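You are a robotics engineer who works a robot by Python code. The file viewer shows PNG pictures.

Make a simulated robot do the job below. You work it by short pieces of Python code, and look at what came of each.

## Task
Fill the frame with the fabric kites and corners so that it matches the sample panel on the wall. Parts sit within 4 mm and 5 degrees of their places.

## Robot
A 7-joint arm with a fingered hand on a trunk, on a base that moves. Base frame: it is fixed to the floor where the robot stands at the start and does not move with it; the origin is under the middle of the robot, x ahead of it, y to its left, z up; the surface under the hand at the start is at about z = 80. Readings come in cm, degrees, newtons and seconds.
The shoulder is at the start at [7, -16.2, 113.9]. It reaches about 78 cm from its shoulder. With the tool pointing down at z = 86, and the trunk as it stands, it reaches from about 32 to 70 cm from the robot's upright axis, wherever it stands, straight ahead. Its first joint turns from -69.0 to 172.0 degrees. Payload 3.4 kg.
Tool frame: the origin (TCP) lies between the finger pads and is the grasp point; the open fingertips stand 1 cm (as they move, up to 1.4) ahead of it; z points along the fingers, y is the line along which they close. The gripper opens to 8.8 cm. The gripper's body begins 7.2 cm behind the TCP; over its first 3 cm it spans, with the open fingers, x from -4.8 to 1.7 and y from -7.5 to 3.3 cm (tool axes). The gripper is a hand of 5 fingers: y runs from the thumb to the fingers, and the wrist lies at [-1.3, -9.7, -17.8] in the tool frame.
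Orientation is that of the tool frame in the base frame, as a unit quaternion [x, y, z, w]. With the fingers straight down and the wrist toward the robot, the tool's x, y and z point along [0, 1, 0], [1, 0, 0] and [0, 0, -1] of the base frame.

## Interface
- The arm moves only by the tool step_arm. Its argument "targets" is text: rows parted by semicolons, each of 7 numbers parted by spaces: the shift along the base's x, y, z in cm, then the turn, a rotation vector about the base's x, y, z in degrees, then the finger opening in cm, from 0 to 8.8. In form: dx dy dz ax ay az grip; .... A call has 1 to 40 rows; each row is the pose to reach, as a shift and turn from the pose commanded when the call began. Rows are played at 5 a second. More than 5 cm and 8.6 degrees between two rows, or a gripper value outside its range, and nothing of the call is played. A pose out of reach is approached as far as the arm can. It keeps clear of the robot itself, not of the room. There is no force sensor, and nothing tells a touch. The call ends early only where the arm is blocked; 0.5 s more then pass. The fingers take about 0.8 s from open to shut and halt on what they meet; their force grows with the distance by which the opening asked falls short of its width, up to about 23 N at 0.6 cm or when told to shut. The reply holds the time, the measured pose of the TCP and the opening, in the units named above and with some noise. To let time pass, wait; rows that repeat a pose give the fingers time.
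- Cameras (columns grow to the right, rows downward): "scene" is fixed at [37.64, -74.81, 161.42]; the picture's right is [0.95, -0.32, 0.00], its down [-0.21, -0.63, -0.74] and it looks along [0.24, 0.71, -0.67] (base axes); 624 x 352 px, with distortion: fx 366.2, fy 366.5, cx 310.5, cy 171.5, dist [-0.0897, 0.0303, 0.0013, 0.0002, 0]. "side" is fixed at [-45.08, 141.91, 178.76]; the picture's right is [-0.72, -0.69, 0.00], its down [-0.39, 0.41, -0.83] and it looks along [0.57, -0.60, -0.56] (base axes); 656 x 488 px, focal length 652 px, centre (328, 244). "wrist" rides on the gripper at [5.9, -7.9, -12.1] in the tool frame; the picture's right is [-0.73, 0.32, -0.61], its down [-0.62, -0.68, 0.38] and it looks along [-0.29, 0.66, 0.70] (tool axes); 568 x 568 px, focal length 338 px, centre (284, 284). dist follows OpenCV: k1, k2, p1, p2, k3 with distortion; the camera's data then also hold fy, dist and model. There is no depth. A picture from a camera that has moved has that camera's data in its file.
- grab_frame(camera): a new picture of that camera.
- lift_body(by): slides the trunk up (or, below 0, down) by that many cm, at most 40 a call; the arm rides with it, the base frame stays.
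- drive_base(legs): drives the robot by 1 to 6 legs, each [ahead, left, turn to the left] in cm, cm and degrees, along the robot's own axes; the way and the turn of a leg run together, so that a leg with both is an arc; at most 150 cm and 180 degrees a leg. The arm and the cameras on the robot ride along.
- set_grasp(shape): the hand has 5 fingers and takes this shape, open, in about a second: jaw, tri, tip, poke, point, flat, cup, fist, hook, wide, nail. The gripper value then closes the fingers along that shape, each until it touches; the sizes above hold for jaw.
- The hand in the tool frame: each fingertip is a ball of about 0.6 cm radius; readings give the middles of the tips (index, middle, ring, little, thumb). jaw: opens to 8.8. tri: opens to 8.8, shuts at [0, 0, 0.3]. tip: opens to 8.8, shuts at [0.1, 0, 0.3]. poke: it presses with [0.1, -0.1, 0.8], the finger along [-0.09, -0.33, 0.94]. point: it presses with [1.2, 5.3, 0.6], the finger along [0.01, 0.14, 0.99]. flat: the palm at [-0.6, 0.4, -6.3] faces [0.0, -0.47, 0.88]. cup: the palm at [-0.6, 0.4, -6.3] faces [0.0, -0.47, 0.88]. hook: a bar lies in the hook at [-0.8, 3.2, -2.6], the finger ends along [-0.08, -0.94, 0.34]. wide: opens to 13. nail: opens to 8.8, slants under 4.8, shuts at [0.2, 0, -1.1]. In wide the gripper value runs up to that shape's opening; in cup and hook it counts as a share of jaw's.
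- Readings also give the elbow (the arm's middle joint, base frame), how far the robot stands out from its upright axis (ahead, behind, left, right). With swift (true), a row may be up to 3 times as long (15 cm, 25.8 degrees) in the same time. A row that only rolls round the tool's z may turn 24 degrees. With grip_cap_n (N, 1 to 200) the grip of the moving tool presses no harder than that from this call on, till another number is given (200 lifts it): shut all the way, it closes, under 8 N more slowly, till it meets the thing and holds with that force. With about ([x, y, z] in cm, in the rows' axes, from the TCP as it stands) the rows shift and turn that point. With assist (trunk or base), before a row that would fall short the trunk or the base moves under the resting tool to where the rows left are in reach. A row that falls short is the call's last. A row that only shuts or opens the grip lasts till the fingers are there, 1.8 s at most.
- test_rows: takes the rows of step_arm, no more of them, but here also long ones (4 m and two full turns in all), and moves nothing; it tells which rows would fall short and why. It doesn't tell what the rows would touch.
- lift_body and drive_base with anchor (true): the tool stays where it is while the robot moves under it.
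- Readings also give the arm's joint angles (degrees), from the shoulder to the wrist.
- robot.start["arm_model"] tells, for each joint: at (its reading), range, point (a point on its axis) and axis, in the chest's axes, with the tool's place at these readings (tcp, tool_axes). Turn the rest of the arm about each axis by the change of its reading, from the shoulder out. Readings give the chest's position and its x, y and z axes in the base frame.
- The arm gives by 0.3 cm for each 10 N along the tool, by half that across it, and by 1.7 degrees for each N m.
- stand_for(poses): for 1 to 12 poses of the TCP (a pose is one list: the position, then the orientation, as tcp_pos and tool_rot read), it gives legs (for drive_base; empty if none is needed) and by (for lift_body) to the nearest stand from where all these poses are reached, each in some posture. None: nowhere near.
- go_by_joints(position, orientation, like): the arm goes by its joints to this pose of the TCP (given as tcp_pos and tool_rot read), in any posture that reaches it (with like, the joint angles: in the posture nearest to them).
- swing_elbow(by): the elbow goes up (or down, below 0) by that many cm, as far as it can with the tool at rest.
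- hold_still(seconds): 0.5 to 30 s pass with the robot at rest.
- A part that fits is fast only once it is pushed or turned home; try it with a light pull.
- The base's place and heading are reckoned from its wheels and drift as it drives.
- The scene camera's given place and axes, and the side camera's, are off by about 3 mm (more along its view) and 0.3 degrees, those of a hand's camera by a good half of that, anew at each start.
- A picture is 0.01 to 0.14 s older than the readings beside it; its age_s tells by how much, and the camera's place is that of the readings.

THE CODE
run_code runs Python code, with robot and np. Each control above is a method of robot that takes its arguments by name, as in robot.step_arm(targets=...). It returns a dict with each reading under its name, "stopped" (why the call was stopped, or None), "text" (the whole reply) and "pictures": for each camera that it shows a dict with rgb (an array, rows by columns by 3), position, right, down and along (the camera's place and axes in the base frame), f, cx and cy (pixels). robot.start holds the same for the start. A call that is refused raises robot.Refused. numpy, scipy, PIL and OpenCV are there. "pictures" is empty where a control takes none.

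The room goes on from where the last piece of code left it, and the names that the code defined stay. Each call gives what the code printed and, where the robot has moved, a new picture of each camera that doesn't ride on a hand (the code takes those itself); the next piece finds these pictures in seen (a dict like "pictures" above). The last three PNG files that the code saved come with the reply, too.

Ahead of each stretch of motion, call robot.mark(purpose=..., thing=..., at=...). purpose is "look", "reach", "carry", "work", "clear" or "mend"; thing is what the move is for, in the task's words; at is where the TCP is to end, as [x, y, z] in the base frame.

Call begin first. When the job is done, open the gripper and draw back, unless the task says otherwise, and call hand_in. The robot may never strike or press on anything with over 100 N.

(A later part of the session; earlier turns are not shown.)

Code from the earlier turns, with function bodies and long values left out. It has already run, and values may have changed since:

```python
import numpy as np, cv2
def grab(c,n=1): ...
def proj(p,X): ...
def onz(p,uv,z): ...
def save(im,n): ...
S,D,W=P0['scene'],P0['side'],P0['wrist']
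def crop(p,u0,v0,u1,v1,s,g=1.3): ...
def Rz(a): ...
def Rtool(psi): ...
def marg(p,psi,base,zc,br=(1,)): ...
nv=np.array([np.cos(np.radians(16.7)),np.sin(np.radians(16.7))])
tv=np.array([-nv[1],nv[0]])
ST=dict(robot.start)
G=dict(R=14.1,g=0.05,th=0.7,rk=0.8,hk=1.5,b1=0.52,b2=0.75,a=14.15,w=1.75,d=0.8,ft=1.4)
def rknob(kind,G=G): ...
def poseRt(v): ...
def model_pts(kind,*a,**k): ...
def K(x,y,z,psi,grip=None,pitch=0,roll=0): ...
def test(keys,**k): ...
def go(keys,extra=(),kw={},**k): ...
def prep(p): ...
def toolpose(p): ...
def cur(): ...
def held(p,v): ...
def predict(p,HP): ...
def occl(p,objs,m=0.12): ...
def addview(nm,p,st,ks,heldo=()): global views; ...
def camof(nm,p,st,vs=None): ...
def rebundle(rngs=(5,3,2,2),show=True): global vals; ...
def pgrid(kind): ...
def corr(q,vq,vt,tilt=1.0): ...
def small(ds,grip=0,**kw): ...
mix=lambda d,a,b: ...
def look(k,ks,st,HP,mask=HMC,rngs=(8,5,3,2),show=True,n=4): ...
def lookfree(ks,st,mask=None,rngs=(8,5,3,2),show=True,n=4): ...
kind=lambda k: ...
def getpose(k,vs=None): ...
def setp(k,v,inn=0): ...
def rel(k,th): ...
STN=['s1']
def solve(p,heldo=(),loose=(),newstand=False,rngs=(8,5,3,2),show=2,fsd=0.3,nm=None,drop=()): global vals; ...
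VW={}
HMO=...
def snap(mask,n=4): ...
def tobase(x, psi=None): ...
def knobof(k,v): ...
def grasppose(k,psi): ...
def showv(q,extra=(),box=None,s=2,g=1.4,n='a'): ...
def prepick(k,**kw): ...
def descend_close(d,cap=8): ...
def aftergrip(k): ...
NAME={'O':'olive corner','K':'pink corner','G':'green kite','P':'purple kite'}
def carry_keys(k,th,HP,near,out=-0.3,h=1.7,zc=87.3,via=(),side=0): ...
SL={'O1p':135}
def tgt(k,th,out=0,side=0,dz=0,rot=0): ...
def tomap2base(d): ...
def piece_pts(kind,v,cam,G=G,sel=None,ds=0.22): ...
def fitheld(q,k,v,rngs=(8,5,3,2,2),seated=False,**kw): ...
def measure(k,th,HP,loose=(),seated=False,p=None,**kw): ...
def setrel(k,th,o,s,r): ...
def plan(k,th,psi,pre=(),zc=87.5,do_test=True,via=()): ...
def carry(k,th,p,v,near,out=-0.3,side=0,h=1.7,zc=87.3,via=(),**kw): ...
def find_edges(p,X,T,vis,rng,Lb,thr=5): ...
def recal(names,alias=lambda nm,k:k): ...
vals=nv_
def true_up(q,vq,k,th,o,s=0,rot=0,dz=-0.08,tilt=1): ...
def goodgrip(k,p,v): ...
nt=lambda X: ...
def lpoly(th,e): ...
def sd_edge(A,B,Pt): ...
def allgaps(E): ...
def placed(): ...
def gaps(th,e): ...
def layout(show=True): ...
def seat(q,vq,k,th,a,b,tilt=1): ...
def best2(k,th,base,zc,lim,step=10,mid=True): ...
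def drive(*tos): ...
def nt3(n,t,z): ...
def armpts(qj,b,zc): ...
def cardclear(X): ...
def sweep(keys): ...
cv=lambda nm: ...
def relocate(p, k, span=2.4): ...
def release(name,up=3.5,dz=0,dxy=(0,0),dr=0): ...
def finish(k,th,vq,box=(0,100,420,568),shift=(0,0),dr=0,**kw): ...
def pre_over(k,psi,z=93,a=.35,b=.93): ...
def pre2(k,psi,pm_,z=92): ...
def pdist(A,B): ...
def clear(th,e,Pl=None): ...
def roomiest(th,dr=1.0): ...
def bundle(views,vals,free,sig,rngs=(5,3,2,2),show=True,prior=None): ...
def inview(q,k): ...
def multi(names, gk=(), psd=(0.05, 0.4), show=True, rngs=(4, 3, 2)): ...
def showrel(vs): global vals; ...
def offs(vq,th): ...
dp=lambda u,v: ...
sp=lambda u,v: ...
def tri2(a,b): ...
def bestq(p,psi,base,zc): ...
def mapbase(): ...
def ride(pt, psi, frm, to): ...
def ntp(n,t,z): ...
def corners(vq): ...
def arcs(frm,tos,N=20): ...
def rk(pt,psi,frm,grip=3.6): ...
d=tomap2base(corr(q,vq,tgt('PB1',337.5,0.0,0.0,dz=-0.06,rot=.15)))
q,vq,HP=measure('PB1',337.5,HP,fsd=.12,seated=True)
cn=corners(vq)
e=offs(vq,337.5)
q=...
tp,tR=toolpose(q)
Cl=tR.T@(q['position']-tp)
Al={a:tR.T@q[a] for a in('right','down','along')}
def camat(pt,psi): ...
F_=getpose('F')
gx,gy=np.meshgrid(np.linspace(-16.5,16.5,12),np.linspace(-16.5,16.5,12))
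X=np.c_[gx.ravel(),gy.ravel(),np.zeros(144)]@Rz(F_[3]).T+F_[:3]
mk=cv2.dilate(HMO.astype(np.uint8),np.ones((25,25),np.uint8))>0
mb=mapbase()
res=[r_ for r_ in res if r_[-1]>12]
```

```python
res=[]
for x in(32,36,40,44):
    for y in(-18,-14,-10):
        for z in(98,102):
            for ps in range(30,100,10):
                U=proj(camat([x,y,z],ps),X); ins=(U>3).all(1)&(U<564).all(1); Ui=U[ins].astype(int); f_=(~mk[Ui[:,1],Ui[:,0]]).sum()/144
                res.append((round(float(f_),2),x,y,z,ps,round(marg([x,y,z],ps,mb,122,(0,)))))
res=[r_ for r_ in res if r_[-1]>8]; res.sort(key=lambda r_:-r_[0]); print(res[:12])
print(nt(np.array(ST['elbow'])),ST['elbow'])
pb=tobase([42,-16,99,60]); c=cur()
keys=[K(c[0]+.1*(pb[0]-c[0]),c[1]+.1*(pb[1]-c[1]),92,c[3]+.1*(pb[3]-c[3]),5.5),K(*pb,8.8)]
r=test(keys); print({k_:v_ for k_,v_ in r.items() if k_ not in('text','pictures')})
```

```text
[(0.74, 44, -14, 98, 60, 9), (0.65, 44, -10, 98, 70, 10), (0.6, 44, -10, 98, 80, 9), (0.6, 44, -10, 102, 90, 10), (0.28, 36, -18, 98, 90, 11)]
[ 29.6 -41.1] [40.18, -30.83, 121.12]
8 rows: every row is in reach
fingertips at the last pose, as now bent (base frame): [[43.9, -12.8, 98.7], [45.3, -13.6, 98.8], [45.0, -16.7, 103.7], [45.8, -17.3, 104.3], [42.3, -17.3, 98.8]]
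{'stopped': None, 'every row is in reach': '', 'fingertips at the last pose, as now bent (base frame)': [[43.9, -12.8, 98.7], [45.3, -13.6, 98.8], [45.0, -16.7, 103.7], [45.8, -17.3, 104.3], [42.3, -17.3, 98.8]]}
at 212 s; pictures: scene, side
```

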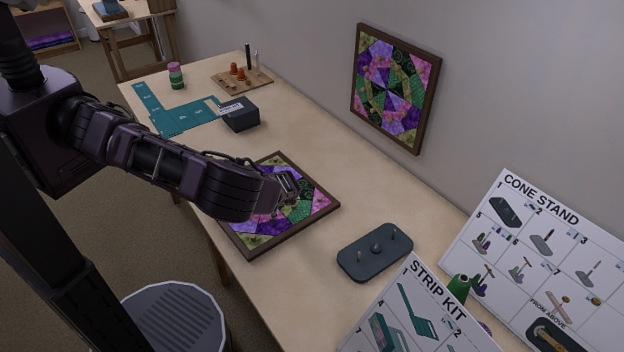

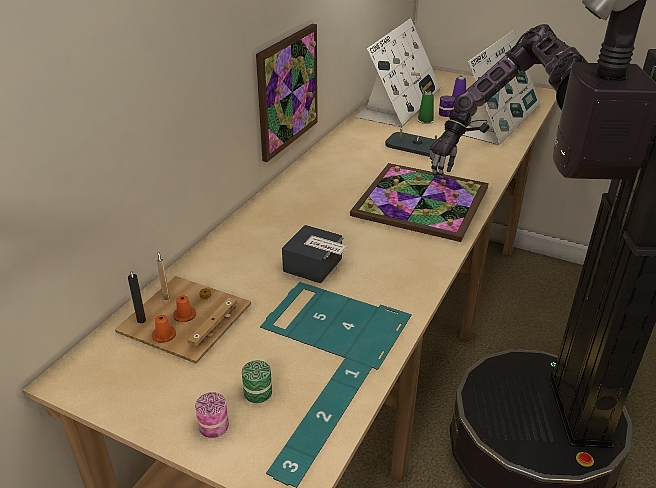

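```python
a3=multi(['v64','v67','v71'],psd=(.15,.6),show=0); showrel(a3)
a4=multi(['v64','v67','v71'],gk=('a','w') if 'w' in vals else (),psd=(.15,.6),show=0); showrel(a4); print({k_:round(float(a4[k_]),3) for k_ in a4 if '.' not in k_})
for vs in(a3,a4):
    o=vals; vals=vs; print({n:round(float(np.hypot(*rel(n,SL[n])[:2])),2) for n in SL}); vals=o
```

```text
{'O1p': [0.277, 0.115, 0.423], 'O2p': [0.112, -0.032, -0.15], 'PA2p': [0.268, 0.219, -0.066], 'K1p': [0.238, 0.083, 0.021], 'K2p': [0.251, 0.012, 0.173], 'GB1p': [0.036, 0.287, 0.318], 'GA2p': [0.295, 0.123, 0.42], 'GB2p': [0.191, -0.07, 0.318], 'GA1p': [0.018, 0.163, 0.059], 'PA1p': [0.07, -0.156, 0.392], 'PB2p': [0.08, 0.107, -0.067], 'PB1p': [0.018, -0.014, -0.502]}
{'O1p': [0.216, 0.108, 0.416], 'O2p': [0.166, -0.031, -0.156], 'PA2p': [0.213, 0.194, -0.078], 'K1p': [0.232, 0.018, 0.018], 'K2p': [0.25, 0.064, 0.164], 'GB1p': [0.012, 0.229, 0.3], 'GA2p': [0.27, 0.174, 0.4], 'GB2p': [0.209, -0.019, 0.303], 'GA1p': [0.038, 0.107, 0.052], 'PA1p': [0.12, -0.133, 0.385], 'PB2p': [0.023, 0.126, -0.085], 'PB1p': [0.07, -0.035, -0.508]}
{'R': 14.172, 'g': 0.04, 'th': 0.766, 'rk': 0.78, 'hk': 1.556, 'b1': 0.527, 'b2': 0.753, 'a': 14.316, 'w': 1.868, 'd': 0.856, 'ft': 1.625, 'zt': 79.924, 'kok': 0.435, 'koc': 0.12, 'hb': 0.459, 'm0': -0.011, 'm1': 0.123, 'm2': -0.08, 'm3': 0.017, 'm4': -0.127, 'm5': 0.13}
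{'O1p': 0.3, 'O2p': 0.12, 'PA2p': 0.35, 'K1p': 0.25, 'K2p': 0.25, 'GB1p': 0.29, 'GA2p': 0.32, 'GB2p': 0.2, 'GA1p': 0.16, 'PA1p': 0.17, 'PB2p': 0.13, 'PB1p': 0.02}
{'O1p': 0.24, 'O2p': 0.17, 'PA2p': 0.29, 'K1p': 0.23, 'K2p': 0.26, 'GB1p': 0.23, 'GA2p': 0.32, 'GB2p': 0.21, 'GA1p': 0.11, 'PA1p': 0.18, 'PB2p': 0.13, 'PB1p': 0.08}
at 212 s; pictures: none, as the robot has not moved
```

```python
S3=grab('scene',12); D3=grab('side',12)
# panel plane n=92.9
def onpl(p,uv,n0=92.9):
    X=onz(p,np.array(uv,float),p['position'][2]-10); d=X-p['position']; 
    r_=np.array([(uv_[0]-p['cx'],uv_[1]-p['cy']) for uv_ in uv]); dn=np.array([np.sign(x@p['along'])*x for x in d])
    return p['position']+dn*((n0-p['position'][:2]@nv)/(dn[:,:2]@nv))[:,None]
PC=onpl(S3,[(360,23),(442,58),(417,154),(351,111)]); print(PC.round(1),nt(PC))
cen=PC.mean(0); Xs=np.array([cen+np.r_[a*tv,b] for a in np.linspace(-15,15,7) for b in np.linspace(-15,15,7)]); sc=[]
allv={**{n:camof(n,VW[n][0],VW[n][1],VW[n][3]) for n in VW},**{n:globals()[n] for n in['W','W1','W2','W3','W4','Wh','Wh2','W5']}}
for n,c_ in allv.items():
    U=proj(c_,Xs); ins=(U>3).all(1)&(U<564).all(1)&((Xs-c_['position'])@c_['along']>5); Ui=U[ins].astype(int); sc.append((round((~HMO[Ui[:,1],Ui[:,0]]).sum()/49,2),n,round(np.linalg.norm(cen-c_['position']))))
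sc.sort(reverse=True); print(sc[:10])
save(np.hstack([allv[n]['rgb'] for _,n,_ in sc[:3]]),'a')
```

```text
[[ 88.5  28.4 120.9]
 [ 97.6  -2.1 121.5]
 [ 97.4  -1.5  89.3]
 [ 88.2  29.2  88.2]] [[ 92.9   1.8]
 [ 92.9 -30. ]
 [ 92.9 -29.5]
 [ 92.9   2.6]]
[(np.float64(0.63), 'W', 62), (np.float64(0.37), 'v54', 64), (np.float64(0.33), 'v13', 68), (np.float64(0.29), 'v52', 64), (np.float64(0.29), 'v18', 46), (np.float64(0.27), 'v50', 63), (np.float64(0.27), 'v49', 63), (np.float64(0.24), 'v51', 64), (np.float64(0.22), 'v53', 64), (np.float64(0.18), 'v32', 43)]
at 212 s; pictures: a.png
```

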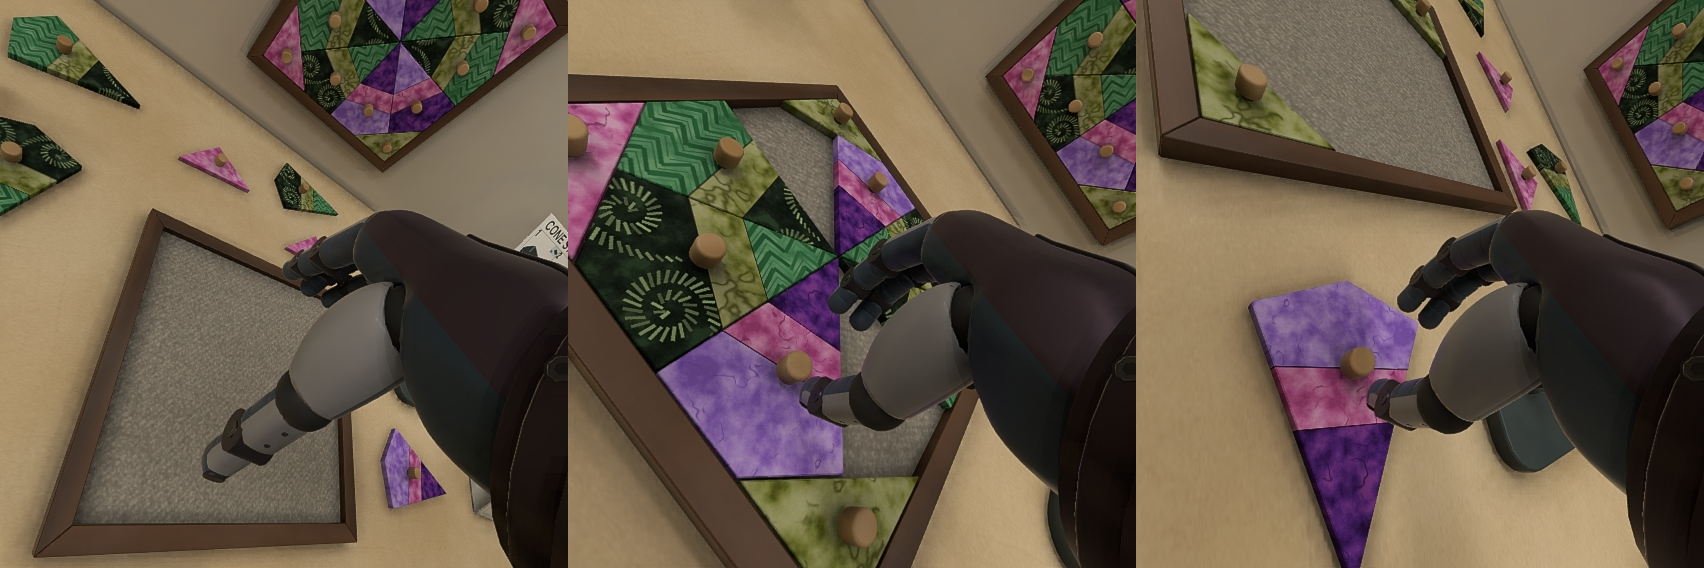

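```python
Mp=np.array([np.r_[-tv,0],[0,0,1.],np.r_[-nv,0]])  # panel right, up, normal (rows)
def topanel(c_):
    o=dict(c_); o['position']=Mp@(c_['position']-cen)
    for a in('right','down','along'): o[a]=Mp@c_[a]
    o.pop('mask',None); o.pop('_g',None); return o
def panel_pts(cam,x,sel=None,Gs=G):
    Fv=x[:6]; R,t=poseRt(Fv); out=[]; sels=[]; cl=R.T@(cam-t)
    objs=[('f',np.zeros(6))]+[('k',np.r_[Rz(th)@[rknob('k')+x[6],0,x[8]],th,0,0]) for th in np.arange(22.5,360,45)]+[('c',np.r_[Rz(th)@[rknob('c')+x[7],0,x[8]],th,0,0]) for th in(45,135,225,315)]
    for j,(kd,v_) in enumerate(objs):
        X_,T_,s_,Lb,vis=model_pts(kd,v_,cl,Gs,None if sel is None else sel[j]); sels.append(s_); out.append((X_@R.T+t,T_@R.T,np.array([kd+':'+l for l in Lb]),Lb,vis))
    return [np.concatenate([o[i] for o in out]) for i in range(5)]+[sels]
from scipy.optimize import least_squares
def fitpanel(c_,x0,rngs=(6,4,2.5,2),fr=range(9)):
    pc=topanel(c_); pc['mask']=HMO if c_['rgb'].shape[0]==568 else np.zeros(c_['rgb'].shape[:2],bool); prep(pc); x=np.array(x0,float); fr=list(fr)
    for j,rng in enumerate(rngs):
        X_,T_,L2,Lb,vis,sel=panel_pts(pc['position'],x)
        use=np.array([l.startswith(('f:fo','f:fv','k:l','k:knob','c:knob')) for l in L2])&vis
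        ok,e,n,w=find_edges(pc,X_,T_,use,rng,Lb); w=np.where([l.startswith('k:l') for l in L2],w/.35,w); ff=fr if j else [0,1,2,3,4,5]
        def rs(y):
            z=x.copy(); z[ff]=y; return ((proj(pc,panel_pts(pc['position'],z,sel)[0][ok])-e[ok])*n[ok]).sum(1)*w[ok]
        s=least_squares(rs,x[ff],loss='cauchy',f_scale=max(.35,rng/6)); x[ff]=s.x
    sd=np.sqrt(np.diag(np.linalg.inv(s.jac.T@s.jac)))*.4; r_=s.fun/w[ok]
    print(x.round(3),'sd',sd[6:].round(3),' '.join('%s:%d/%.2f'%(l,(L2[ok]==l).sum(),np.median(r_[L2[ok]==l])) for l in np.unique(L2[ok])))
    return x,pc,X_[use]
def pnp(c_,uv,ids):
    pc=topanel(c_); H=G['a']+G['w']; P4=np.array([[-H,H,0],[H,H,0],[H,-H,0],[-H,-H,0],[0,0,-.09]])[ids]
    def rs(y):
        R,t=poseRt(y); return np.r_[(proj(pc,P4@R.T+t)-np.array(uv)).ravel(),y[4:]*.3]
    return np.r_[least_squares(rs,np.zeros(6)).x,0,0,-.09]
ims=[]
for nm,c_,uv,ids,box,s_ in(('W',W,[(248,55),(383,170),(400,42)],[3,2,4],(235,0,568,185),3),('scene',S3,[(360,23),(442,58),(417,154),(351,111)],[0,1,2,3],(335,10,460,165),4)):
    x0=pnp(c_,uv,ids); print(nm,x0.round(2)); x,pc,Xu=fitpanel(c_,x0,rngs=(4,3,2,1.5))
    im=crop(c_,*box,s_,1.8).copy()
    for u in (proj(pc,Xu)-box[:2]+.5)*s_-.5: cv2.circle(im,(int(round(u[0])),int(round(u[1]))),0,(0,255,255),-1)
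    save(im,'ab'[len(ims)]); ims.append((x,pc))
```

```text
W [ 0.   -0.17 -0.15  0.09 -0.11  2.66  0.    0.   -0.09]
[-0.199 -0.08   0.166 -0.186  0.424 -0.09   0.061  0.106 -0.056] sd [0.024 0.057 0.082] c:knob0:36/0.25 f:fo0:88/0.01 f:fo3:91/-0.00 k:knob0:69/0.24 k:l1:115/0.02 k:l2:64/-0.03
scene [-1.51 -1.15 -1.79  0.64  0.96 -2.13  0.    0.   -0.09]
[ 0.313  0.425  1.206 -0.03   0.32  -0.225 -0.083  0.492  0.231] sd [0.019 0.081 0.033] c:knob0:44/-0.28 f:fo2:91/-0.01 f:fo3:91/-0.00 f:fv0:46/-0.17 k:knob0:92/0.49 k:l1:157/-0.02 k:l2:96/0.03
at 212 s; pictures: a.png, b.png
```

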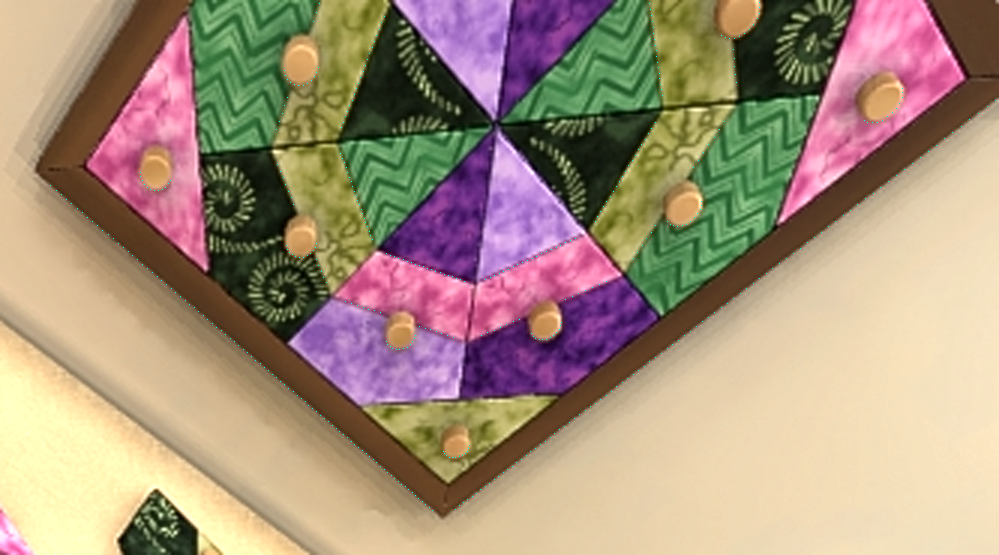

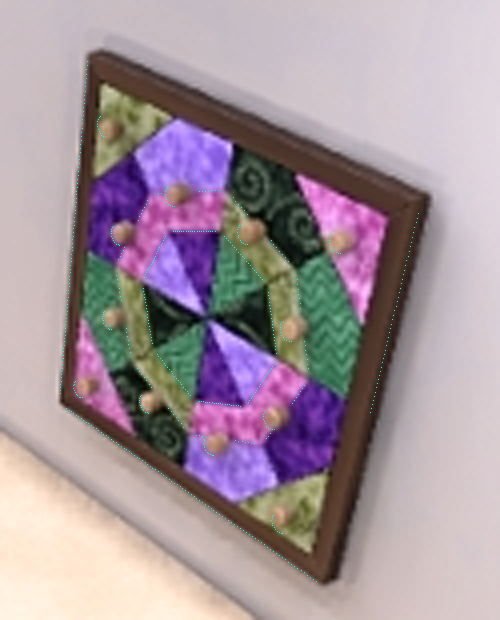

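```python
pb=tobase([43,-16,99,62]); c=cur()
keys=[K(c[0]+.1*(pb[0]-c[0]),c[1]+.1*(pb[1]-c[1]),92,c[3]+.1*(pb[3]-c[3]),5.5),K(*pb,8.8)]
r=test(keys)
if 'every row is in reach' in r['text']:
    robot.mark(purpose='clear',thing=NAME['P'],at=pb[:3].round(1).tolist())
    r=go(keys)
Wf=grab('wrist',6); Df=grab('side',8); Sf=grab('scene',8)
save(crop(Wf,0,0,568,568,2,1.5),'a')
def rectify(c_,R,t,H=17,N=560,g=1.5):
    a=np.linspace(-H,H,N); gx,gy=np.meshgrid(a,-a); U=proj(c_,np.c_[gx.ravel(),gy.ravel(),np.full(N*N,-.09)]@R.T+t).reshape(N,N,2).astype(np.float32)
    return np.clip(cv2.remap(c_['rgb'],U[...,0],U[...,1],cv2.INTER_CUBIC)*g,0,255).astype(np.uint8)
F_=getpose('F'); Rf=Rz(F_[3]-90); xs,pcs=ims[1]; Rs_,ts_=poseRt(xs[:6])
save(np.hstack([rectify(pcs,Rs_,ts_,g=1.9),rectify(Df,Rf,F_[:3],g=1.4)]),'b')
save(np.hstack([np.abs(Df['rgb'].astype(int)-D['rgb']).clip(0,255).astype(np.uint8)]),'c')
```

```text
7 rows: every row is in reach
fingertips at the last pose, as now bent (base frame): [[44.9, -12.8, 98.7], [46.2, -13.5, 98.8], [46.0, -16.7, 103.7], [46.9, -17.2, 104.3], [43.3, -17.3, 98.8]]
stopped None t 213.8 tcp [44.51, -15.24, 99.05] yaw/tilt [62.93, -0.5, -0.12] grip 8.51 q [47.5, 130.8, -88.8, 134.1, 126.6, -15.3, -50.5] base [2.16, -1.89, 42.9] chest 122.15
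at 214 s; pictures: scene, side, a.png, b.png, c.png
```

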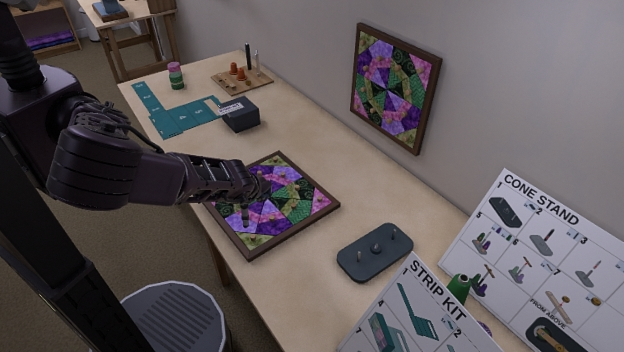

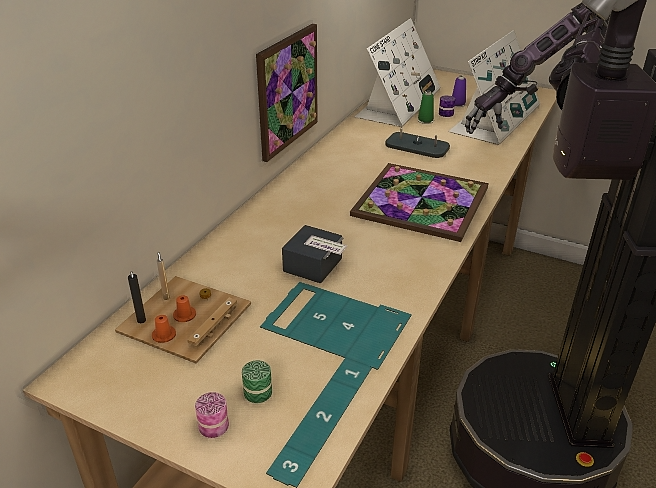

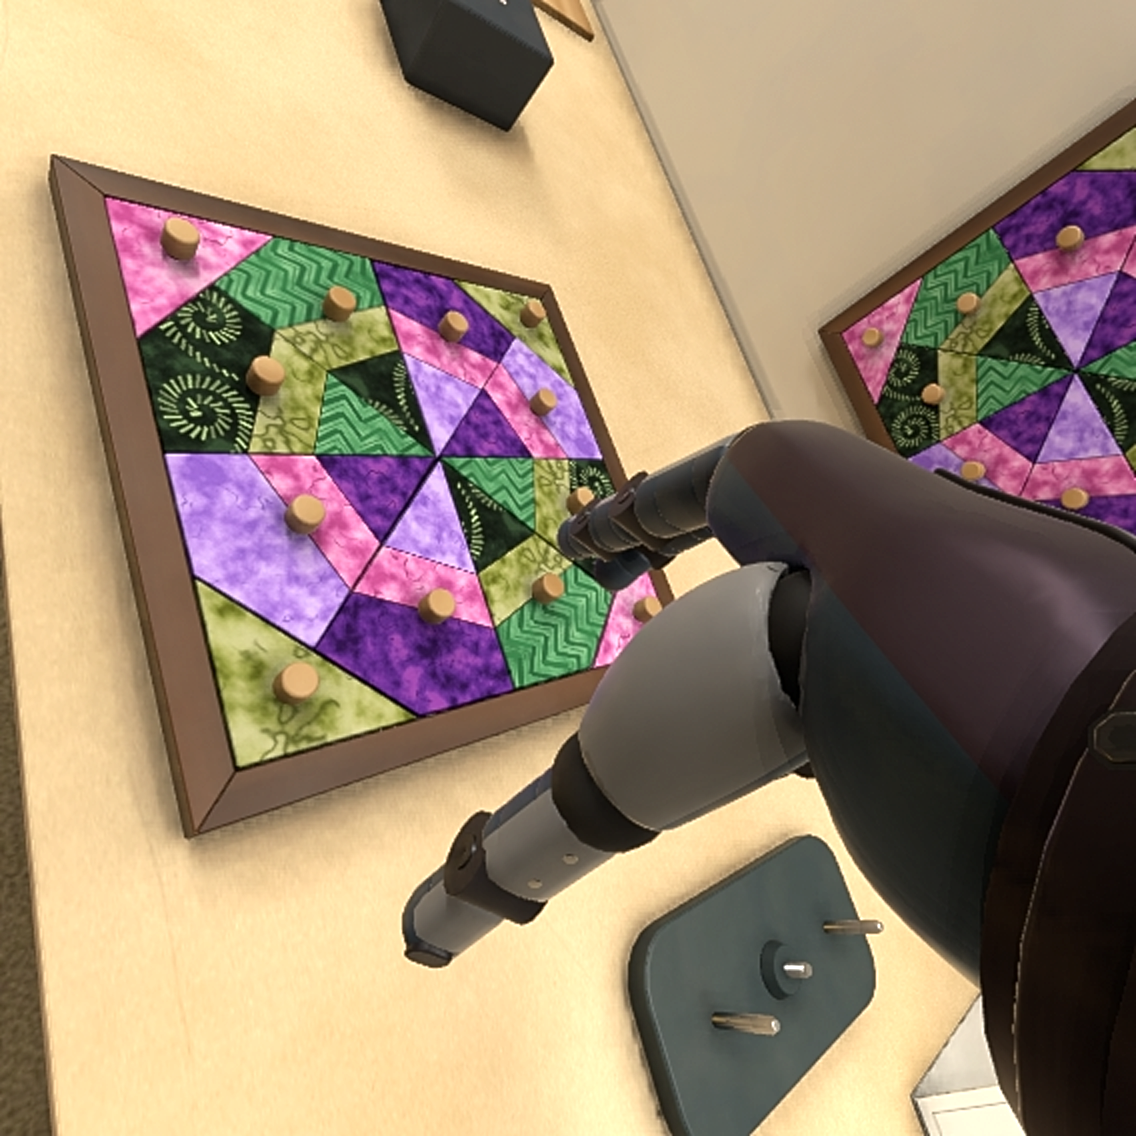

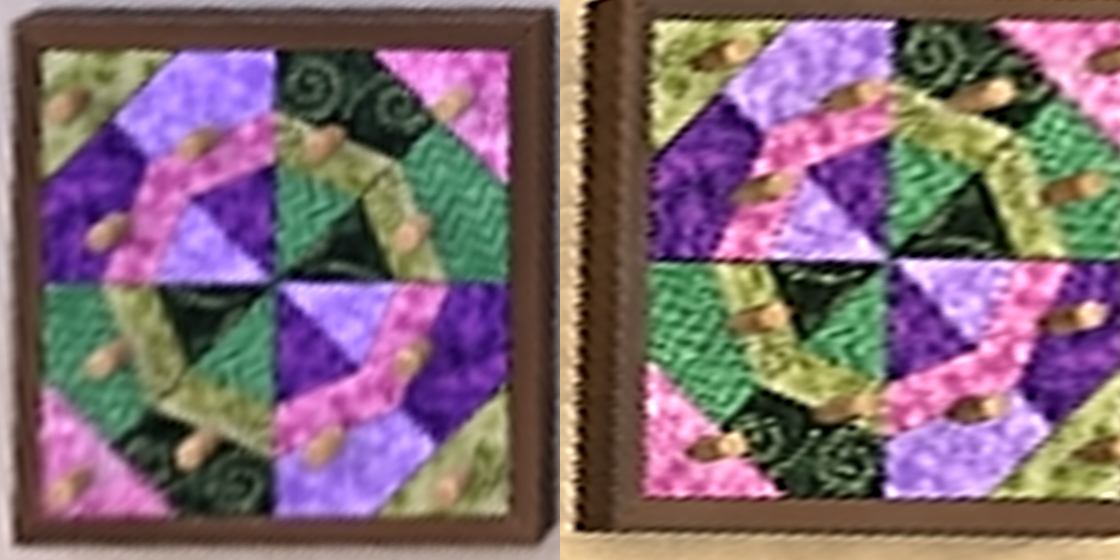

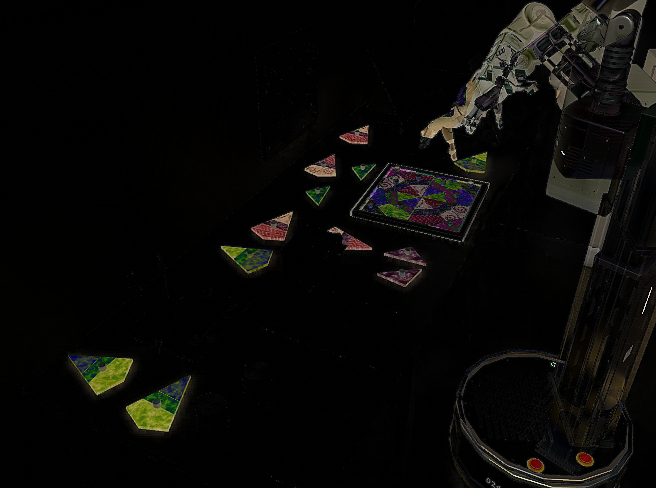

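```python
mk=HMO.astype(np.uint8).copy()
cv2.fillPoly(mk,[np.array([[195,455],[235,400],[290,355],[335,425],[275,455],[220,492]]),np.array([[272,262],[315,232],[365,215],[365,290],[300,302]])],1)
Wf['mask']=mk>0
q=solve(Wf,fsd=.3,rngs=(6,4,3,2),show=0); nm=q['nm']
a5=multi([nm],psd=(.15,.6),show=0); a6=multi(['v64','v71',nm],gk=('a','w'),psd=(.15,.6),show=0)
for vs in(a5,a6):
    o=vals; vals=vs; print({n:(round(float(np.hypot(*rel(n,SL[n])[:2])),2),round(float(rel(n,SL[n])[2]),1)) for n in SL}); vals=o
x,pc,Xu=fitpanel(dict(camof(nm,Wf,STN[0])),pnp(q,[(410,165),(537,185)],[3,4]),rngs=(6,4,3,2,1.5))
```

```text
{'O1p': (0.29, 1.0), 'O2p': (0.22, -0.2), 'PA2p': (0.32, 0.0), 'K1p': (0.25, -0.1), 'K2p': (0.2, 0.2), 'GB1p': (0.26, 0.4), 'GA2p': (0.24, 0.5), 'GB2p': (0.13, 0.4), 'GA1p': (0.22, -0.1), 'PA1p': (0.1, 0.5), 'PB2p': (0.05, -0.0), 'PB1p': (0.13, -0.5)}
{'O1p': (0.25, 0.6), 'O2p': (0.18, -0.1), 'PA2p': (0.3, 0.0), 'K1p': (0.25, 0.0), 'K2p': (0.25, 0.2), 'GB1p': (0.24, 0.4), 'GA2p': (0.31, 0.5), 'GB2p': (0.2, 0.4), 'GA1p': (0.14, 0.0), 'PA1p': (0.16, 0.5), 'PB2p': (0.12, -0.0), 'PB1p': (0.08, -0.4)}
[-1.108 -0.065  0.345  0.184  0.508 -0.456  0.083  0.078 -0.101] sd [0.031 0.071 0.137] c:knob0:12/0.03 f:fo2:76/-0.00 f:fo3:27/0.02 k:knob0:46/0.04 k:l1:100/0.03 k:l2:54/-0.00
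at 214 s; pictures: none, as the robot has not moved
```

Request:
hand_in()

```text
Handed in.
```

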